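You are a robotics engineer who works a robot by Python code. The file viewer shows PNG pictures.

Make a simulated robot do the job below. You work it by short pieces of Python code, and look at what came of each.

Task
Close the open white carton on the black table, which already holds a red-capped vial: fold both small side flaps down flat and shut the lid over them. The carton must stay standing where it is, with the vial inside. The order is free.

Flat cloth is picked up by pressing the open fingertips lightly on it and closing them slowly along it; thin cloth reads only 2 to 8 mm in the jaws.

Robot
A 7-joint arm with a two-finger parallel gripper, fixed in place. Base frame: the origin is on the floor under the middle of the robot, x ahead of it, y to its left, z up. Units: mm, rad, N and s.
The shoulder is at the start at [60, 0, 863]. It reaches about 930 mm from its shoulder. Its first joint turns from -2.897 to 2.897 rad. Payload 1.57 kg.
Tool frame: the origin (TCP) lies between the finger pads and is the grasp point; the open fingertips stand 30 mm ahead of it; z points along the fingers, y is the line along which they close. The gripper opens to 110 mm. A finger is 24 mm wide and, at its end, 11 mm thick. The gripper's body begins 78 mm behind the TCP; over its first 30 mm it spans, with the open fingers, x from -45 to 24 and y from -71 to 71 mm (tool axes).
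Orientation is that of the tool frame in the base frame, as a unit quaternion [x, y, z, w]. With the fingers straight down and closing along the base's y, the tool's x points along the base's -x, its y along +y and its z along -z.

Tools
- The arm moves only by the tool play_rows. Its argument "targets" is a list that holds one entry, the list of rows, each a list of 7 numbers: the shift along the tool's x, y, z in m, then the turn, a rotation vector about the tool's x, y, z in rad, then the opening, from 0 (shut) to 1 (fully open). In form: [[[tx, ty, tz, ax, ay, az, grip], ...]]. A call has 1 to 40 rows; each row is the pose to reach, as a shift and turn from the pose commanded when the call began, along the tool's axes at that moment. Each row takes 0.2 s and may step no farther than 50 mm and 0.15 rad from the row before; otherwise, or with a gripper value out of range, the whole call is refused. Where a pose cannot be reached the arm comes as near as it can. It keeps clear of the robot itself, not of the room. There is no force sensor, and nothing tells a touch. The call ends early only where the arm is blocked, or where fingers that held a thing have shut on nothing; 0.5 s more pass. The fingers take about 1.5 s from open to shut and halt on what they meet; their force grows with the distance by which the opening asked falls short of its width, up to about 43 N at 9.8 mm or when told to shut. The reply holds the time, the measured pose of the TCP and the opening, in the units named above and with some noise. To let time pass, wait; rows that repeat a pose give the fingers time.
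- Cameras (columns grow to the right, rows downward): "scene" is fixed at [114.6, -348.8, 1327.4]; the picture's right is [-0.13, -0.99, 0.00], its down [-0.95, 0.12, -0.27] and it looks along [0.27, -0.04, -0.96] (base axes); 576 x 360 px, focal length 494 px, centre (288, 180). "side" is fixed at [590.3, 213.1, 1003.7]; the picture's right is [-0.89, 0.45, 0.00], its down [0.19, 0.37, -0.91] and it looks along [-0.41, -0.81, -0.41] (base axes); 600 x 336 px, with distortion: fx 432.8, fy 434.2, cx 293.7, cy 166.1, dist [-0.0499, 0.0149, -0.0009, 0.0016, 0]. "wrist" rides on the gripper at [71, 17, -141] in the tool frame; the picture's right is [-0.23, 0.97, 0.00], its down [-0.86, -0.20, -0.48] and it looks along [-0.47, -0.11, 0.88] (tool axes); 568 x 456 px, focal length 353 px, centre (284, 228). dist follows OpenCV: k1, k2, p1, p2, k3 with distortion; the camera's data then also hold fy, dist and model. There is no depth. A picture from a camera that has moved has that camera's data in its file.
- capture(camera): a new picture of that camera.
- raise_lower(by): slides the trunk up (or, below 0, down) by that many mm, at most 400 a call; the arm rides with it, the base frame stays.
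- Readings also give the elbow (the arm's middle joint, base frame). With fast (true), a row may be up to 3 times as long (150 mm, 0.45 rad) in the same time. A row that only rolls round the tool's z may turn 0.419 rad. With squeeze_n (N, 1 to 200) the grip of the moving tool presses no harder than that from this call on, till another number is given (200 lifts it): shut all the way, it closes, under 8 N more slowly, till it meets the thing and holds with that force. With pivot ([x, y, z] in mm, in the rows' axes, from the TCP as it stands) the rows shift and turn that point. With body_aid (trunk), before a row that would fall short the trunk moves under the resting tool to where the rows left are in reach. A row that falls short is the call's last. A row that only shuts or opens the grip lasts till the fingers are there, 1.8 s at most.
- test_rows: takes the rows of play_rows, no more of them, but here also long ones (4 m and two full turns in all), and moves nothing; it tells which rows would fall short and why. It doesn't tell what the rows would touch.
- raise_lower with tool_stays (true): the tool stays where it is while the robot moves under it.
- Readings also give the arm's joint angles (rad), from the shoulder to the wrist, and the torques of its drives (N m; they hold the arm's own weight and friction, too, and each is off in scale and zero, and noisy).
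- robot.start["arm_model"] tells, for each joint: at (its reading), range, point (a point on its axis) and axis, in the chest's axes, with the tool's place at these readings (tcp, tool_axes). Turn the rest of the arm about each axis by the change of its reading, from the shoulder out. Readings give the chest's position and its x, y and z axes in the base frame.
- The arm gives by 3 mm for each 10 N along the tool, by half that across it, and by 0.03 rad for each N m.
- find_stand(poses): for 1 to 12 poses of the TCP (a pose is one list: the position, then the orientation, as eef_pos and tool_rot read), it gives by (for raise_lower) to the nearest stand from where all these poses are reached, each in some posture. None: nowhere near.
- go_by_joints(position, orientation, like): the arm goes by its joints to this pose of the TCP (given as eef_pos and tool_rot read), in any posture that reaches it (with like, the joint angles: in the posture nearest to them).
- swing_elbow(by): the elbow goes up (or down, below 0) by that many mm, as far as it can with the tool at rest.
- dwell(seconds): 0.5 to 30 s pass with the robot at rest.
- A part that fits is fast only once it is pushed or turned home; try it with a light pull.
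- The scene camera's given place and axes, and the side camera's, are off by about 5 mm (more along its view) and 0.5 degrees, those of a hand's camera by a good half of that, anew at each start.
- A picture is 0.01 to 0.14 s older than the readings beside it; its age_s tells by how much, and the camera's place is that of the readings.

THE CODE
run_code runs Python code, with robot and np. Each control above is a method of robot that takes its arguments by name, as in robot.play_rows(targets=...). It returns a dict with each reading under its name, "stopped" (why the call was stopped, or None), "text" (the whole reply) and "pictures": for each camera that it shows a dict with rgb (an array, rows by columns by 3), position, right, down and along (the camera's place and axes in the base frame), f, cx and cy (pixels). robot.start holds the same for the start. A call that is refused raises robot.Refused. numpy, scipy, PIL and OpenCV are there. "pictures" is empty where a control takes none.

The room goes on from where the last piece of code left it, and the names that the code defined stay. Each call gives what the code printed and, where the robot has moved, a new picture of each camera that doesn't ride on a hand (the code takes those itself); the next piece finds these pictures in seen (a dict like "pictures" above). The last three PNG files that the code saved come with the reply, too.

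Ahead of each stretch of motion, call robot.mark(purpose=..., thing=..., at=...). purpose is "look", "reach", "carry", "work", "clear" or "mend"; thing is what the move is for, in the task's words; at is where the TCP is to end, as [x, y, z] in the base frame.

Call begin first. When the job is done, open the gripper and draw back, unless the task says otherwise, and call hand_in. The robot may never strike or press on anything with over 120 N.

Request:
begin()

```text
The code runs in /workdir/runs/start0.
clock: 0.0
eef_pos: [401.3, -151.2, 714.6]
tool_rot: [-0.001, 1.0, 0.0, 0.0]
width: 109.9
joint angles: [0.417, -0.148, 0.454, 1.929, 0.0, 0.908, -0.417]
joint torques: [0.29, -11.04, -10.62, -6.83, -0.04, 0.02, -0.16]
elbow: [116.5, -24.2, 1157.4]
trunk travel left (down, up): [-270.0, 320.0]
chest position: [0.4, 0.3, 863.3]
chest axes: [[1.0, 0.0, 0.0], [0.0, 1.0, 0.0], [0.0, 0.0, 1.0]]
at 0 s; pictures: scene, side
```

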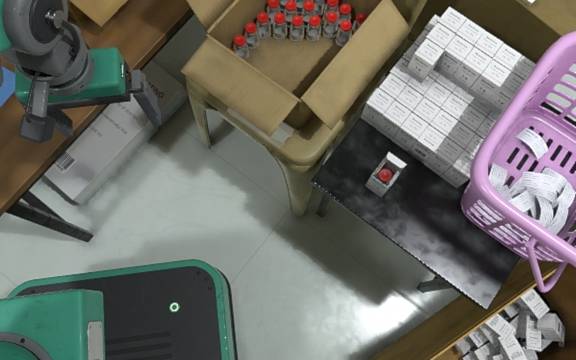

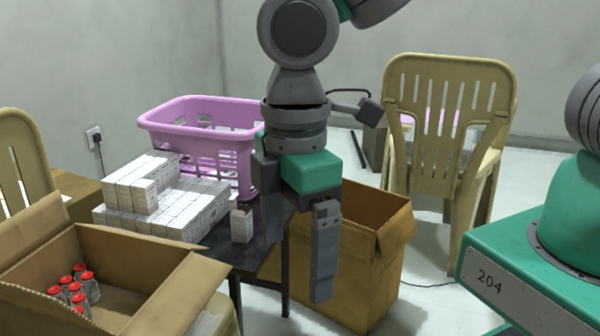

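```python
from PIL import Image
import cv2, json
S=robot.start
for k,v in S.items():
    if k not in('pictures',): print(k, v)
for c,p in S['pictures'].items():
    print(c,{k:v for k,v in p.items() if k!='rgb'})
def crop(p,box,s,name):
    im=Image.fromarray(p['rgb']).crop(box); im=im.resize((im.width*s,im.height*s),Image.BICUBIC); im.save(name)
crop(S['pictures']['scene'],(345,135,425,215),12,'a.png')
crop(S['pictures']['side'],(205,185,285,265),12,'b.png')
w=robot.capture(camera='wrist')
print(w['text'])
Image.fromarray(w['pictures']['wrist']['rgb']).resize((1136,912)).save('c.png')
```

```text
stopped None
text clock: 0.0
eef_pos: [401.3, -151.2, 714.6]
tool_rot: [-0.001, 1.0, 0.0, 0.0]
width: 109.9
joint angles: [0.417, -0.148, 0.454, 1.929, 0.0, 0.908, -0.417]
joint torques: [0.29, -11.04, -10.62, -6.83, -0.04, 0.02, -0.16]
elbow: [116.5, -24.2, 1157.4]
trunk travel left (down, up): [-270.0, 320.0]
chest position: [0.4, 0.3, 863.3]
chest axes: [[1.0, 0.0, 0.0], [0.0, 1.0, 0.0], [0.0, 0.0, 1.0]]
clock 0.0
eef_pos [401.3, -151.2, 714.6]
tool_rot [-0.001, 1.0, 0.0, 0.0]
width 109.9
joint angles [0.417, -0.148, 0.454, 1.929, 0.0, 0.908, -0.417]
joint torques [0.29, -11.04, -10.62, -6.83, -0.04, 0.02, -0.16]
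elbow [116.5, -24.2, 1157.4]
trunk travel left (down, up) [-270.0, 320.0]
chest position [0.4, 0.3, 863.3]
chest axes [[1.0, 0.0, 0.0], [0.0, 1.0, 0.0], [0.0, 0.0, 1.0]]
arm_model {'at': [0.41661, -0.14888, 0.45379, 1.92876, 0.0, 0.90775, -0.41661], 'range': [[-2.86234, 2.86234], [-1.46608, 2.05949], [-0.45379, 1.65806], [0.03491, 2.56563], [-1.46608, 1.46608], [-2.00713, 2.00713], [-3.00197, 3.00197]], 'point': [[60.0, 0.0, -164.0], [60.0, 0.0, 0.1], [38.8, 9.4, 154.7], [114.1, -24.0, 292.8], [346.1, -126.6, 141.8], [401.8, -151.3, 94.2], [401.8, -151.3, 24.2]], 'axis': [[0.0, 0.0, -1.0], [0.4047, 0.9144, 0.0], [0.4047, 0.9144, 0.0], [0.4047, 0.9144, 0.0], [-0.5628, 0.2491, -0.7882], [0.4047, 0.9145, 0.0001], [0.0001, 0.0, -1.0]], 'slides': [False, False, False, False, False, False, False], 'tcp': [401.8, -151.3, -148.8], 'tool_axes': [[-1.0, 0.0, -0.0001], [0.0, 1.0, 0.0], [0.0001, 0.0, -1.0]]}
scene {'position': array([ 114.6, -348.8, 1327.4]), 'right': array([-0.1297, -0.9916,  0.    ]), 'down': array([-0.9545,  0.1249, -0.2707]), 'along': array([ 0.2684, -0.0351, -0.9627]), 'f': 494.5, 'cx': 288.0, 'cy': 180.0, 'age_s': 0.018}
wrist {'position': array([ 330. , -135.1,  854.5]), 'right': array([ 2.271e-01,  9.739e-01, -3.000e-04]), 'down': array([ 0.8562, -0.1995,  0.4767]), 'along': array([ 0.4642, -0.1085, -0.879 ]), 'f': 352.8, 'cx': 284.0, 'cy': 228.0, 'age_s': 0.048}
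side {'position': array([ 590.3,  213.1, 1003.7]), 'right': array([-0.8915,  0.453 ,  0.    ]), 'down': array([ 0.1871,  0.3682, -0.9107]), 'along': array([-0.4126, -0.8119, -0.413 ]), 'f': 432.8, 'cx': 293.7, 'cy': 166.1, 'fy': 434.2, 'dist': array([-0.0499,  0.0149, -0.0009,  0.0016,  0.    ]), 'model': 'radial', 'age_s': 0.039}
taken
at 0 s; pictures: a.png, b.png, c.png
```

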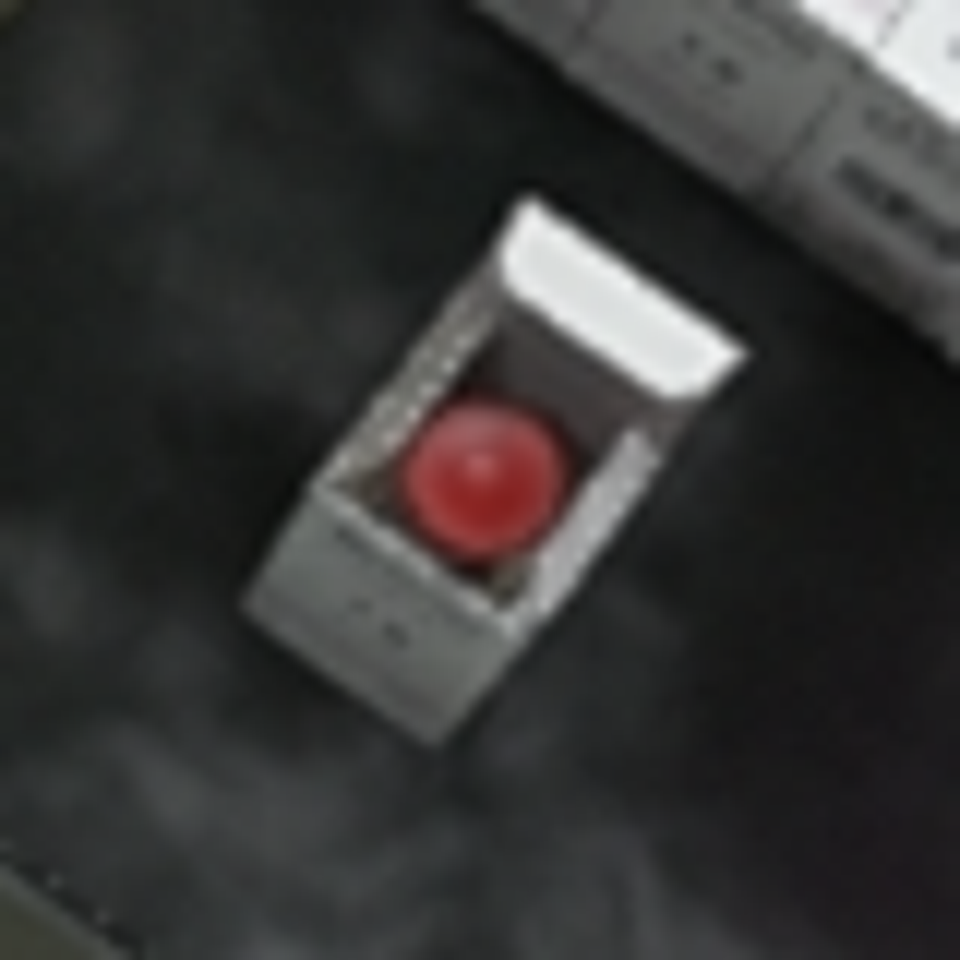

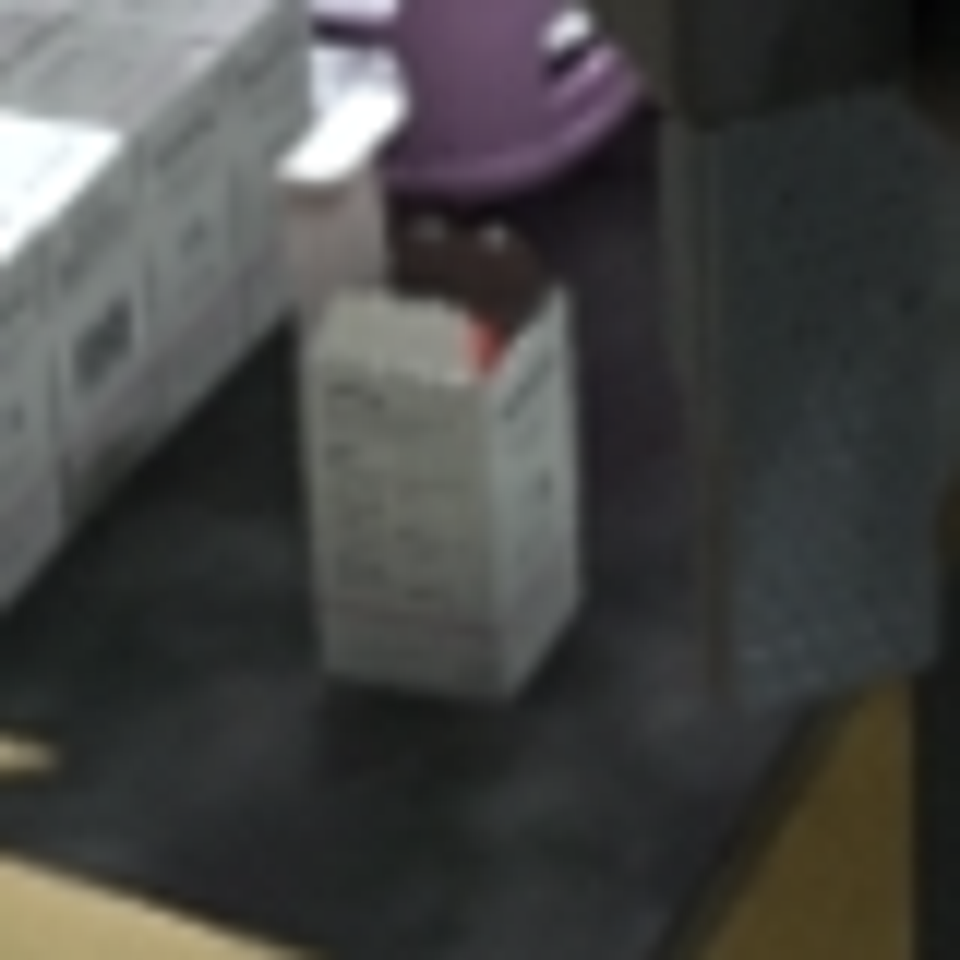

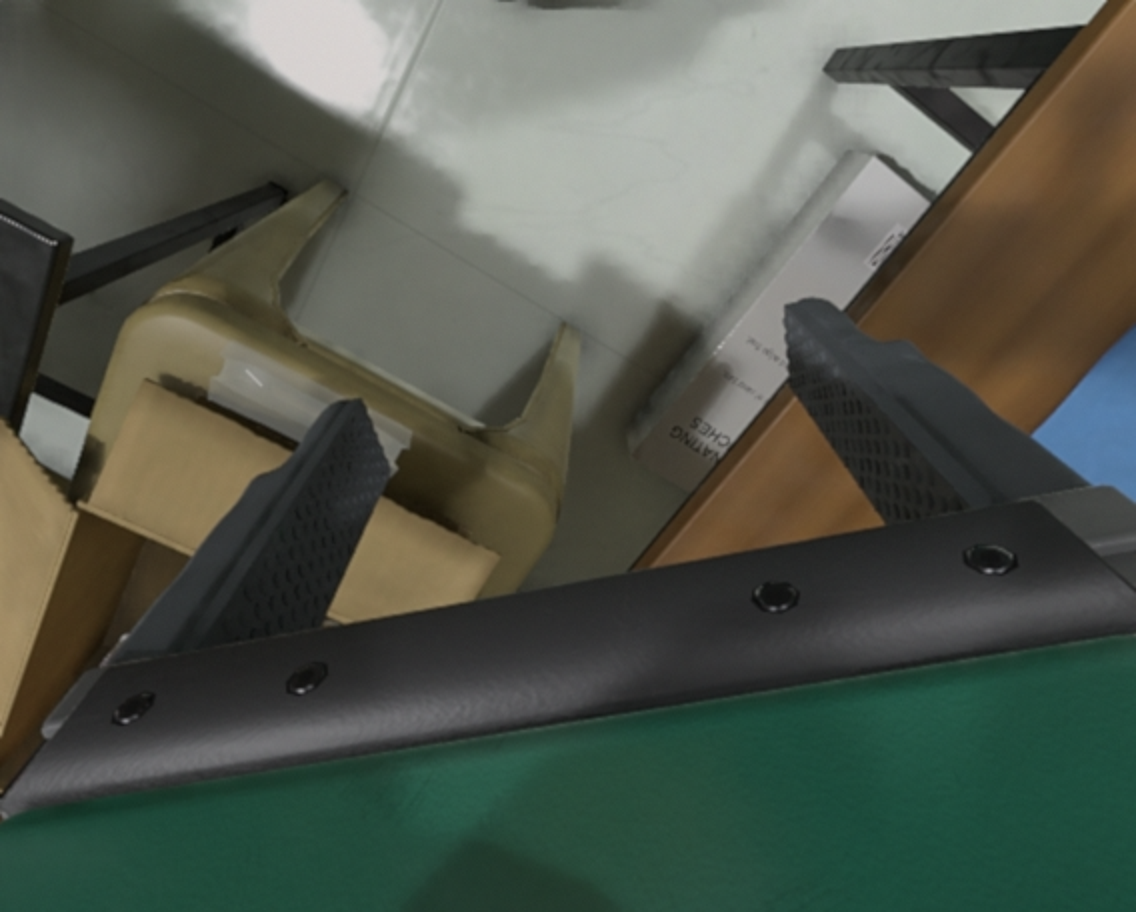

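```python
from scipy.spatial.transform import Rotation as Rot
def ray(p,u,v):
    fy=p.get('fy',p['f'])
    if 'dist' in p:
        K=np.array([[p['f'],0,p['cx']],[0,fy,p['cy']],[0,0,1]])
        x,y=cv2.undistortPoints(np.array([[[u,v]]],float),K,np.array(p['dist']))[0,0]
    else: x,y=(u-p['cx'])/p['f'],(v-p['cy'])/fy
    d=x*np.array(p['right'])+y*np.array(p['down'])+np.array(p['along'])
    return np.array(p['position'],float),d/np.linalg.norm(d)
def proj(p,P):
    P=np.atleast_2d(P)-np.array(p['position'])
    c=np.stack([P@p['right'],P@p['down'],P@p['along']],1)
    fy=p.get('fy',p['f'])
    K=np.array([[p['f'],0,p['cx']],[0,fy,p['cy']],[0,0,1]])
    return cv2.projectPoints(c,np.zeros(3),np.zeros(3),K,np.array(p.get('dist',np.zeros(5))))[0][:,0]
def tri(rs):
    A=0;b=0
    for o,d in rs:
        M=np.eye(3)-np.outer(d,d);A=A+M;b=b+M@o
    P=np.linalg.solve(A,b)
    return P,[np.linalg.norm(np.cross(P-o,d)) for o,d in rs]
def onz(p,u,v,z):
    o,d=ray(p,u,v);return o+d*(z-o[2])/d[2]
sc=S['pictures']['scene'];sd=S['pictures']['side']
pts={'FTL':((318,485),(487,382)),'FTR':((520,628),(567,285)),'FBL':((243,607),(507,700)),'FBR':((437,748),(582,598)),'LL':((527,197),(280,178)),'LR':((750,352),(375,88))}
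np.set_printoptions(precision=2,suppress=True)
for k,(a,b) in pts.items():
    print(k,*tri([ray(sc,345+a[0]/12,135+a[1]/12),ray(sd,205+b[0]/12,185+b[1]/12)]))
def avg(cam,n=8):
    ps=[robot.capture(camera=cam)['pictures'][cam] for i in range(n)]
    p=dict(ps[-1]);p['rgb']=np.mean([q['rgb'] for q in ps],0).round().astype(np.uint8)
    for k in('position','right','down','along'): p[k]=np.mean([q[k] for q in ps],0)
    return p
sc0=avg('scene');sd0=avg('side')
crop(sc0,(288,0,576,360),3,'a.png')
crop(sd0,(80,90,340,300),4,'b.png')
print(robot.capture(camera='scene')['text'])
```

```text
FTL [ 327.27 -517.97  538.06] [np.float64(3.0816055438129815), np.float64(3.0816055438128247)]
FTR [ 303.05 -541.67  538.84] [np.float64(2.8526431145580284), np.float64(2.8526431145582314)]
FBL [ 327.19 -517.3   473.02] [np.float64(2.9437726921784657), np.float64(2.9437726921785514)]
FBR [ 302.43 -542.38  472.32] [np.float64(3.136732819412552), np.float64(3.136732819412515)]
LL [ 353.89 -545.41  571.34] [np.float64(2.278031493693435), np.float64(2.278031493693299)]
LR [ 328.   -570.68  570.96] [np.float64(1.6297316769352566), np.float64(1.629731676935205)]
taken
at 0 s; pictures: a.png, b.png
```

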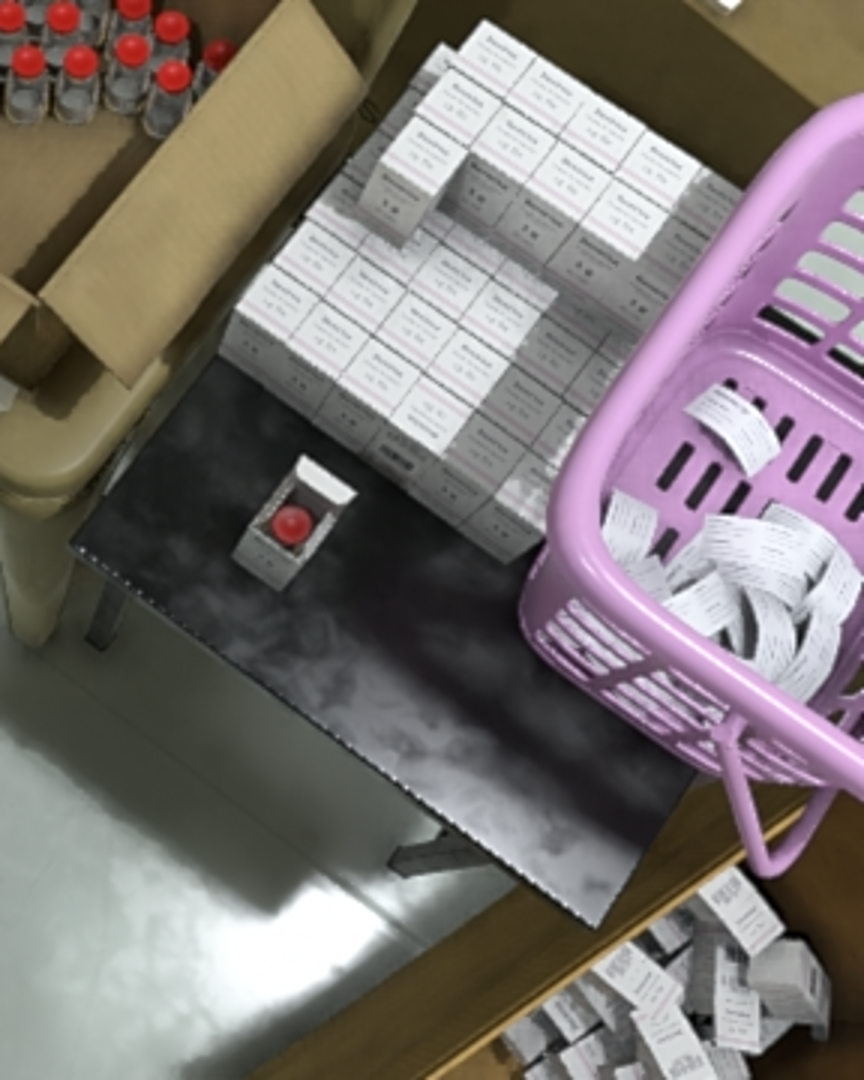

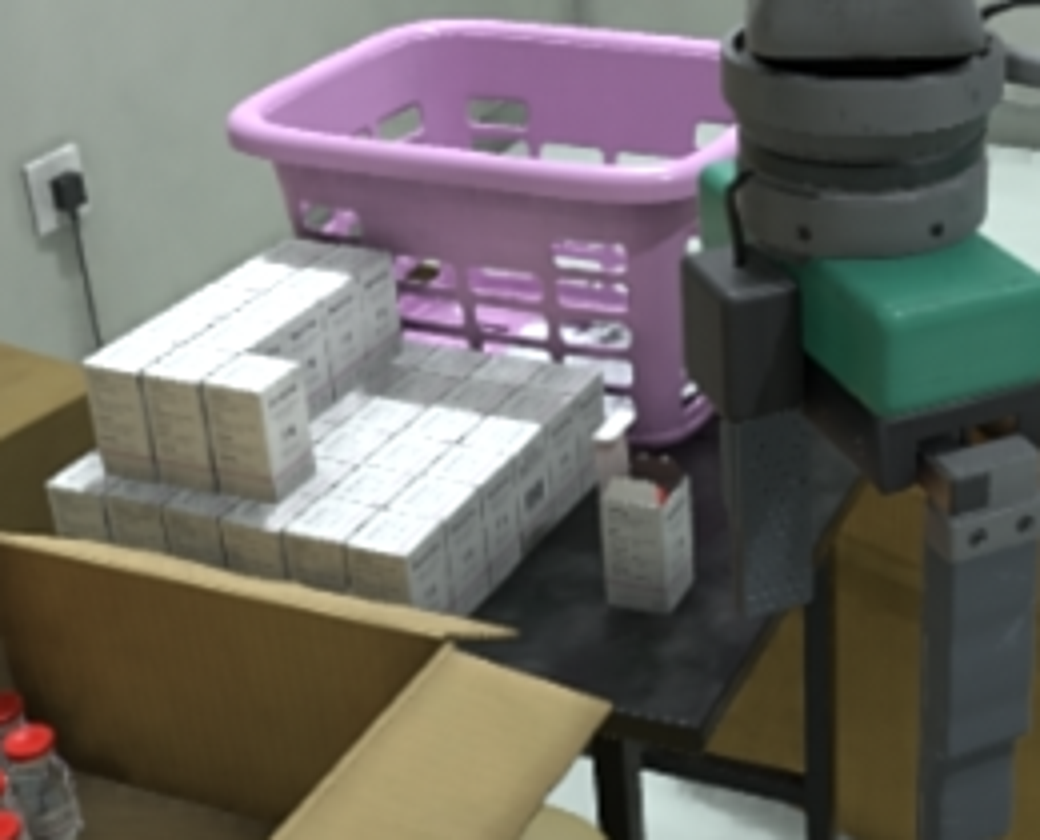

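```python
C0=np.array([327.5,-542,538.]); Fv=np.array([-1,1,0])/2**.5; Lv=np.array([1,1,0])/2**.5
def loc(P): d=P-C0; return np.array([d@Fv,d@Lv,d[2]])
def t2(a,b):
    P,e=tri([ray(sc0,288+a[0]/3,a[1]/3),ray(sd0,80+b[0]/4,90+b[1]/4)]);return P,loc(P),np.round(e,1)
print('stack corner',t2((233,310),(410,560)))
print('stack bottom corner',t2((217,355),(415,655)))
print('upper stack',t2((380,160),(258,393)),t2((435,197),(303,365)))
print('basket corner',t2((565,520),(660,178)))
print('basket corner2',t2((840,110),(245,115)))
print('table corner',t2((70,547),(700,728)))
print('box flap',t2((130,385),(520,632)))
crop(sc0,(360,145,412,203),18,'a.png')
crop(sd0,(220,186,262,248),16,'b.png')
crop(sd0,(235,90,400,315),4,'c.png')
```

```text
stack corner (array([ 457.02, -530.54,  536.3 ]), array([-83.49,  99.69,  -1.7 ]), array([2.2, 2.2]))
stack bottom corner (array([ 457.32, -530.83,  477.85]), array([-83.9 ,  99.69, -60.15]), array([5.9, 5.9]))
upper stack (array([ 506.95, -610.87,  602.79]), array([-175.59,   78.19,   64.79]), array([3.1, 3.1])) (array([ 480.54, -635.99,  601.92]), array([-174.68,   41.76,   63.92]), array([2.3, 2.3]))
basket corner (array([ 276.45, -634.49,  671.44]), array([ -29.3 , -101.5 ,  133.44]), array([3.6, 3.6]))
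basket corner2 (array([ 466.6 , -816.04,  681.11]), array([-292.14,  -95.42,  143.11]), array([6.8, 6.8]))
table corner (array([ 347.22, -423.19,  470.18]), array([ 70.07,  97.95, -67.82]), array([3.8, 3.8]))
box flap (array([ 422.51, -465.55,  524.07]), array([-13.12, 121.24, -13.93]), array([1.3, 1.3]))
at 0 s; pictures: a.png, b.png, c.png
```

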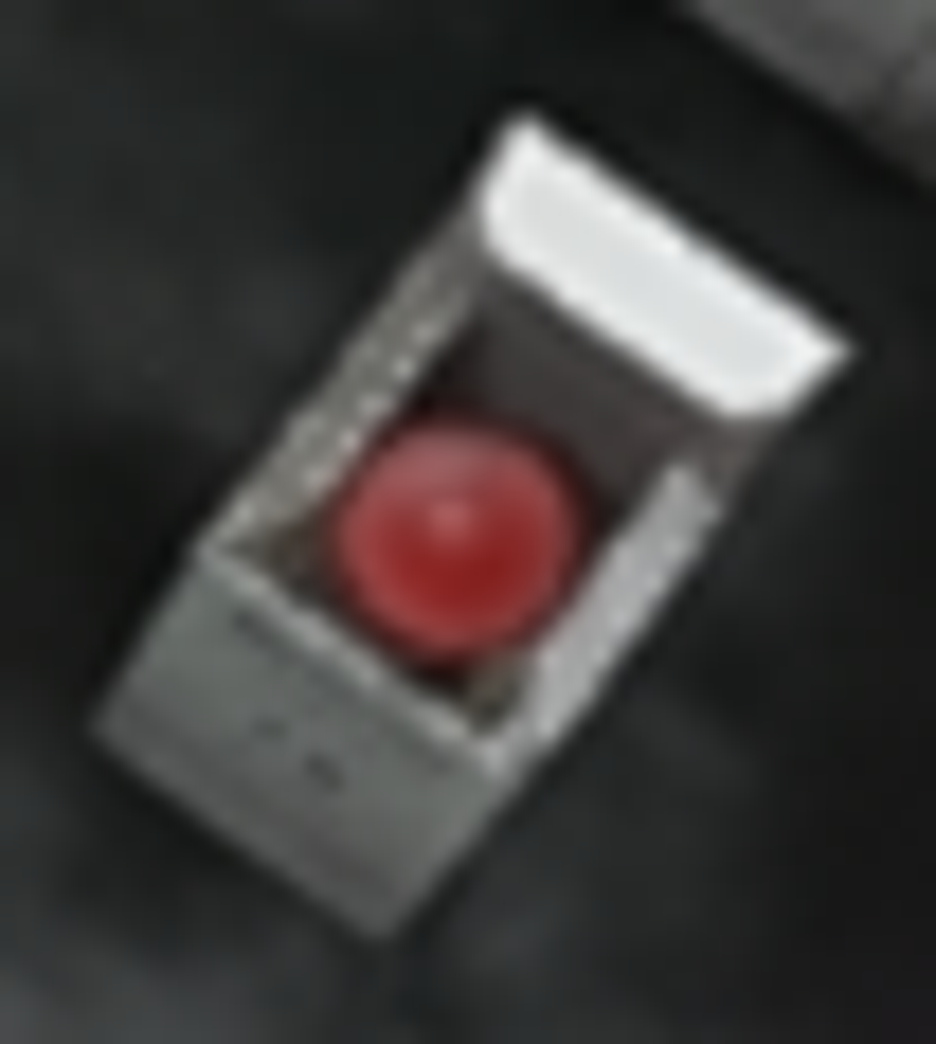

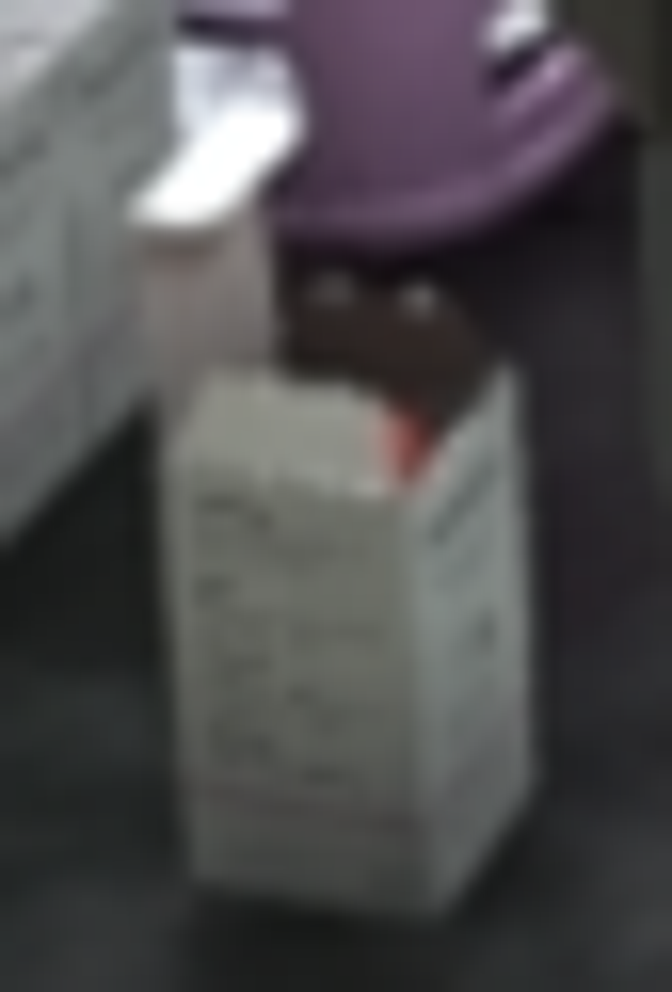

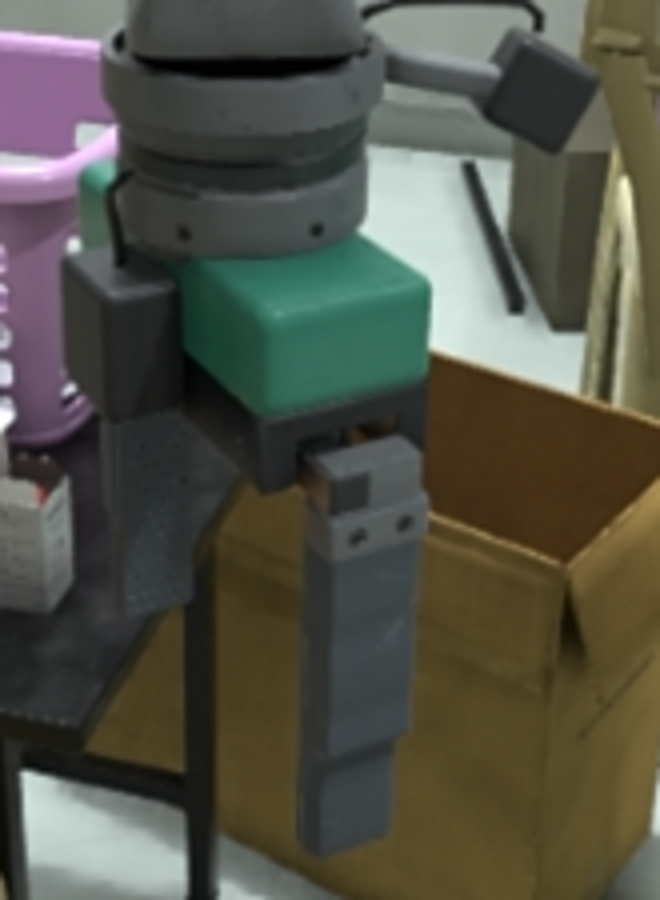

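```python
from scipy.spatial.transform import Slerp
Zv=np.array([0,0,1.])
cmd={'p':np.array([401.5,-151.25,714.55]),'R':np.diag([-1.,1,-1]),'g':110.}
def Rtool(tilt=0.,F=None):
    # tilt>0: hand body leans to the carton's front, fingers point backward
    F=Fv if F is None else F
    z=-Zv*np.cos(tilt)-F*np.sin(tilt); x=F*np.cos(tilt)-Zv*np.sin(tilt)
    return np.stack([x,np.cross(z,x),z],1)
def rows_of(poses):
    out=[]
    for p,R,g in poses:
        t=cmd['R'].T@(np.array(p)-cmd['p'])/1000
        r=Rot.from_matrix(cmd['R'].T@R).as_rotvec()
        out.append([*map(float,t),*map(float,r),float(np.clip(g/110,0,1))])
    return out
log=[]
def play(poses,**kw):
    r=robot.play_rows(targets=[rows_of(poses)],**kw)
    cmd['p'],cmd['R'],cmd['g']=np.array(poses[-1][0],float),poses[-1][1],poses[-1][2]
    Rm=Rot.from_quat(r['tool_rot']).as_matrix()
    print('stopped',r['stopped'],'t',r['clock'],'pos',r['eef_pos'],'err',np.array(r['eef_pos'])-cmd['p'],'roterr mrad',1000*Rot.from_matrix(Rm@cmd['R'].T).as_rotvec(),'w',r['width'])
    print('   q',r['joint angles'],'tau',r['joint torques'],'chest',r['chest position'])
    log.append(r);return r
def seg(a,b,n,ease=True):
    sl=Slerp([0,1],Rot.from_matrix([a[1],b[1]]));out=[]
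    for i in range(1,n+1):
        s=i/n
        if ease: s=0.5-0.5*np.cos(np.pi*s)
        out.append((np.array(a[0])*(1-s)+np.array(b[0])*s,sl(s).as_matrix(),a[2]*(1-s)+b[2]*s))
    return out
def cur(): return (cmd['p'],cmd['R'],cmd['g'])
tgt=(C0+Fv*14+Zv*98,Rtool(0),56)
P=seg(cur(),tgt,15)
print(robot.test_rows(targets=[rows_of(P)])['text'])
robot.mark(purpose='reach',thing='side flaps of the carton',at=[float(v) for v in tgt[0]])
r=play(P)
w1=avg('wrist')
Image.fromarray(w1['rgb']).resize((1136,912),Image.BICUBIC).save('a.png')
u,v=proj(w1,C0)[0];print(u,v)
crop(w1,(int(u)-60,int(v)-70,int(u)+60,int(v)+60),8,'b.png');print(int(u)-60,int(v)-70)
```

```text
every row is in reach
stopped None t 3.8 pos [318.3, -532.4, 636.7] err [ 0.7 -0.3  0.7] roterr mrad [ 2.93 -3.38 -0.49] w 55.2
   q [1.122, 0.696, 0.325, 1.08, -0.009, 1.042, -0.33] tau [0.06, -22.34, -14.15, -7.48, 0.0, 0.09, -0.15] chest [0.4, 0.2, 863.3]
286.3662603582571 173.25462513080262
226 103
at 4 s; pictures: scene, side, a.png, b.png
```

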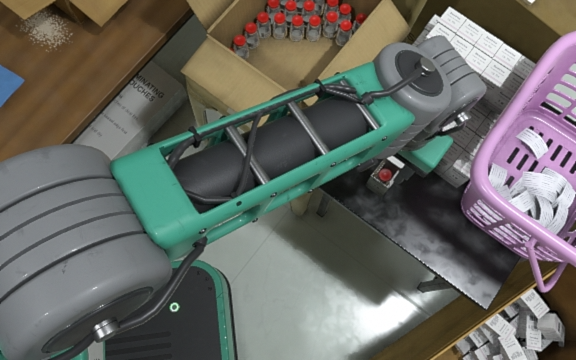

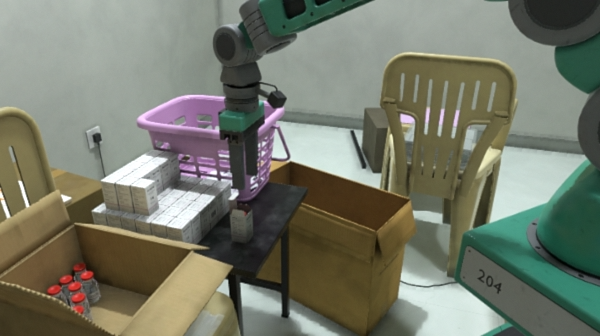

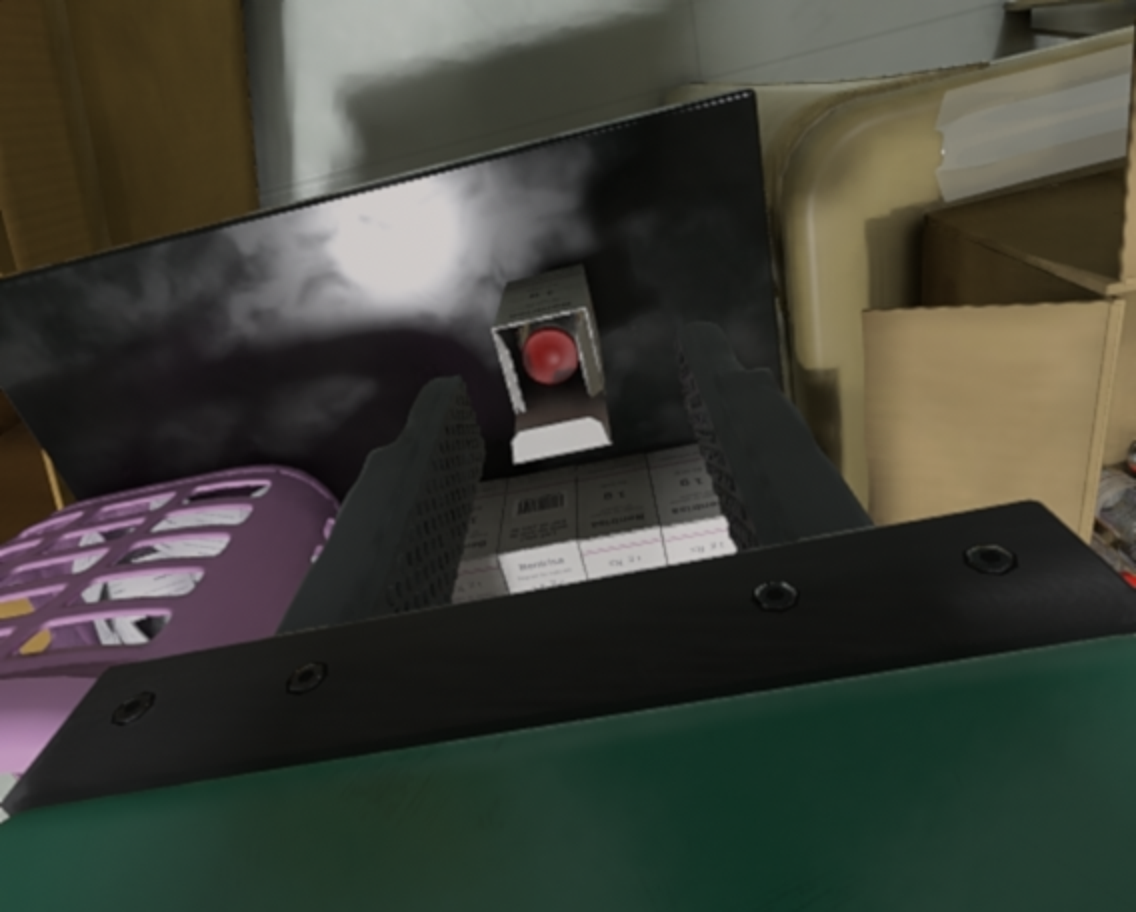

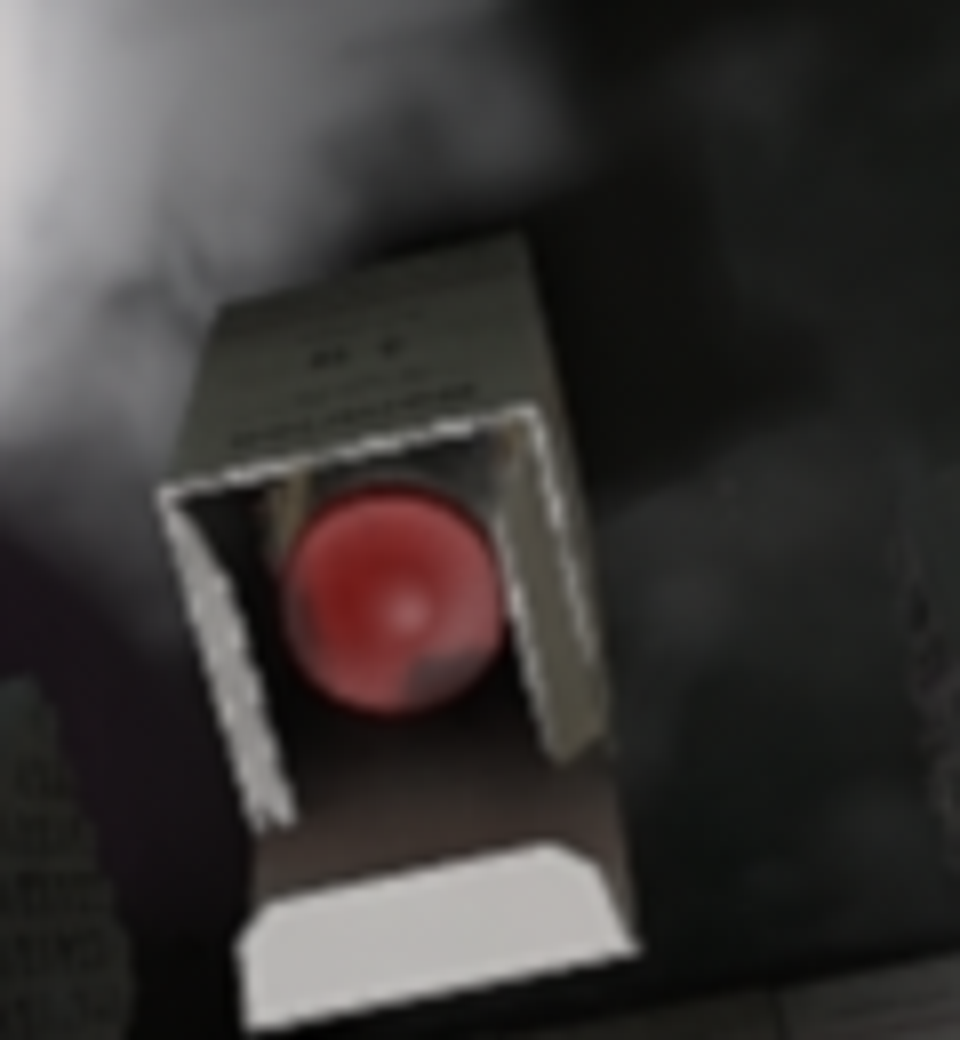

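```python
from PIL import ImageDraw
def view(p,box,s,name,gamma=1.,lines=(),gain=1.):
    a=(np.clip(gain*p['rgb']/255.,0,1))**gamma*255
    im=Image.fromarray(a.astype(np.uint8)).crop(box); im=im.resize((im.width*s,im.height*s),Image.BICUBIC)
    d=ImageDraw.Draw(im)
    for L,col in lines:
        uv=(proj(p,np.array(L))-np.array(box[:2]))*s
        d.line([tuple(x) for x in uv],fill=col,width=1)
    if name: im.save(name)
    return im
def fing(p,R,w,col='yellow'):
    out=[]
    for s in(1,-1):
        q=np.array([[12,s*w/2,30],[12,s*(w/2+11),30],[-12,s*(w/2+11),30],[-12,s*w/2,30],[12,s*w/2,30]])
        out.append((p+q@R.T,col))
        for k in range(4): out.append((p+np.array([q[k],q[k]-[0,0,25]])@R.T,col))
    return out
def meas(r): return np.array(r['eef_pos']),Rot.from_quat(r['tool_rot']).as_matrix(),r['width']
sd1=avg('side');sc1=avg('scene');r1=r
view(w1,(170,120,410,290),5,'a.png',0.55,fing(*meas(r1)))
view(sd1,(212,160,282,250),11,'b.png',0.7,fing(*meas(r1)))
view(sd0,(250,220,350,315),10,'c.png',0.7,fing(*meas(S)))
print({k:v for k,v in w1.items() if k!='rgb'})
```

```text
{'position': array([ 279.9, -471.1,  775.4]), 'right': array([0.85, 0.53, 0.  ]), 'down': array([ 0.46, -0.75,  0.48]), 'along': array([ 0.26, -0.4 , -0.88]), 'f': 352.8, 'cx': 284.0, 'cy': 228.0, 'age_s': 0.026}
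at 4 s; pictures: a.png, b.png, c.png
```

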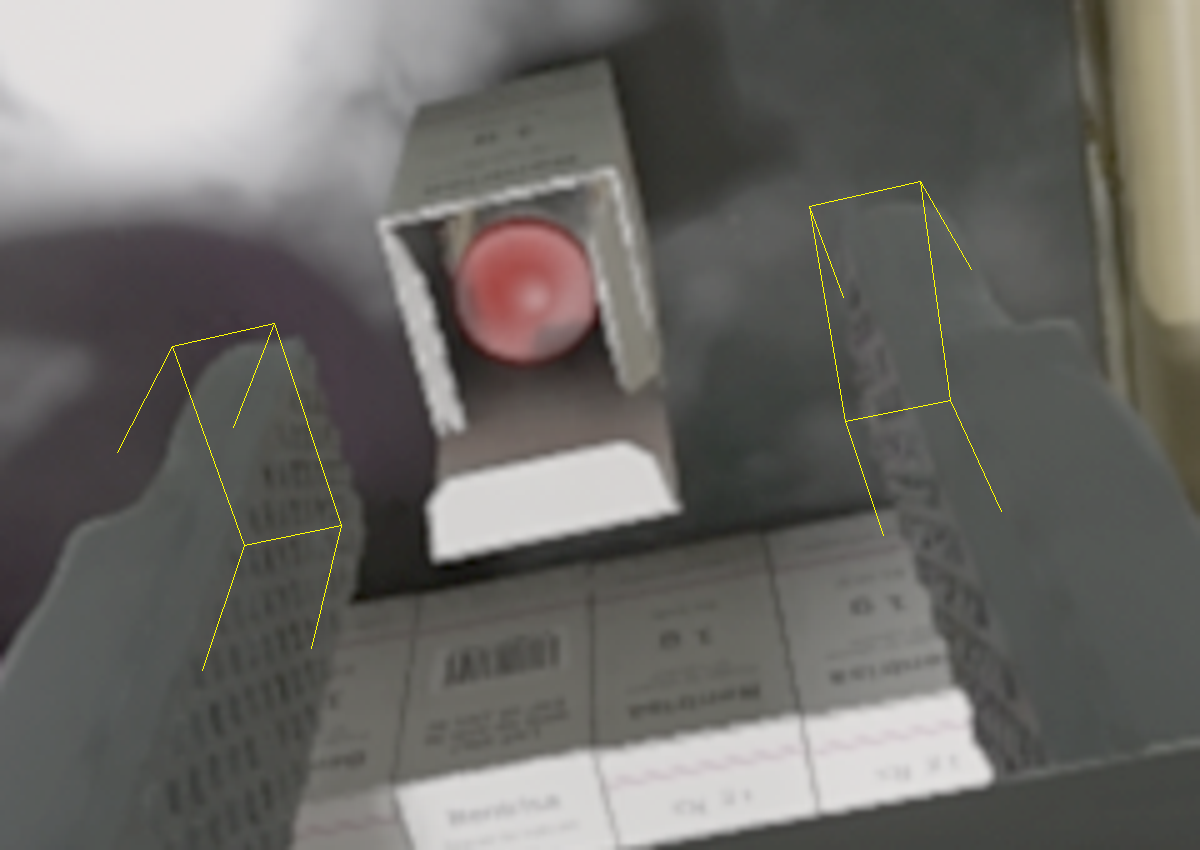

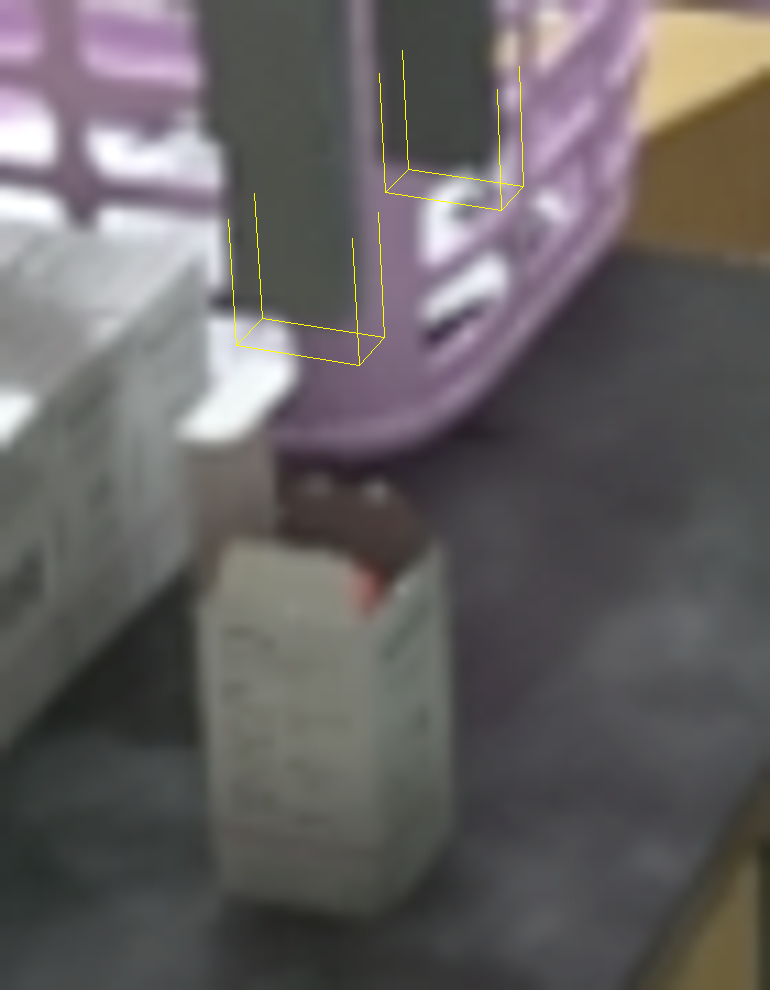

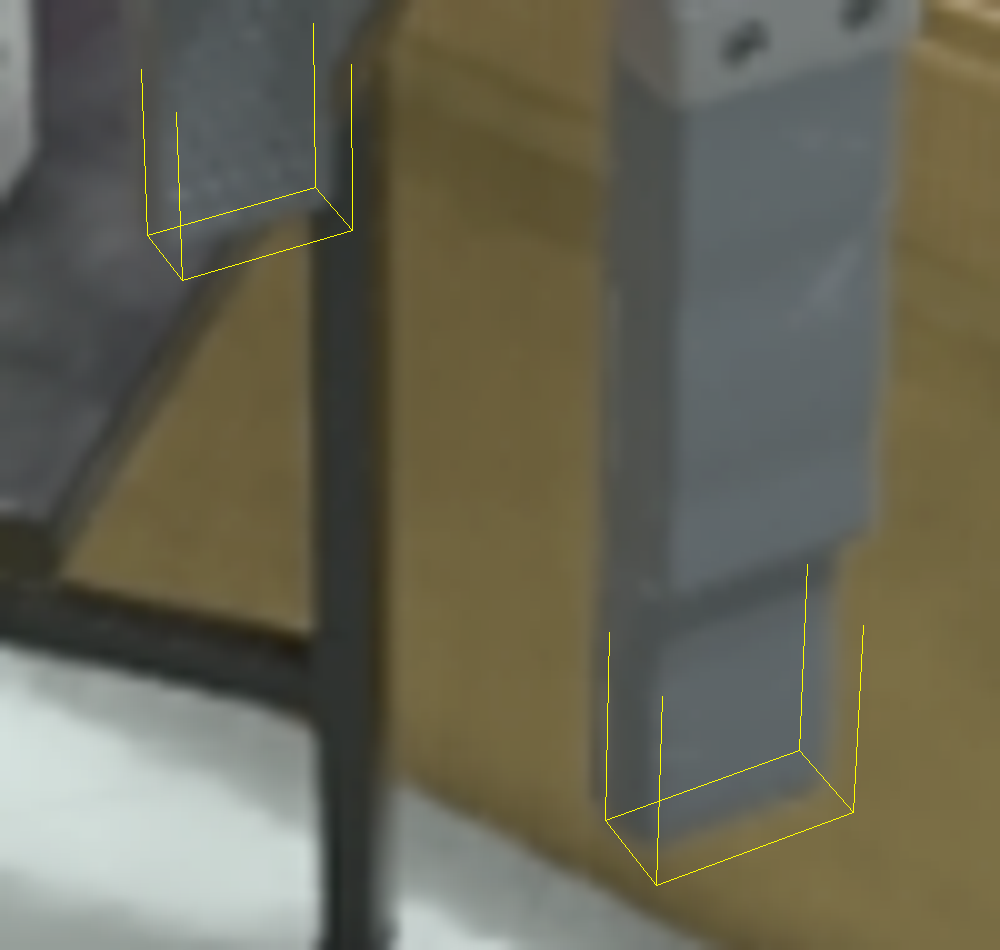

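```python
w0=w['pictures']['wrist']
a=view(w0,(115,180,215,300),6,None,0.6,fing(*meas(S)));b=view(w0,(380,135,480,255),6,None,0.6,fing(*meas(S)))
def hcat(ims,name):
    im=Image.new('RGB',(sum(i.width for i in ims),max(i.height for i in ims)));x=0
    for i in ims: im.paste(i,(x,0));x+=i.width
    im.save(name)
hcat([a,b],'a.png')
view(sc0,(0,50,180,160),6,'b.png',0.6,fing(*meas(S)))
view(w1,(235,125,320,240),10,'c.png',0.6)
```

```text
at 4 s; pictures: a.png, b.png, c.png
```

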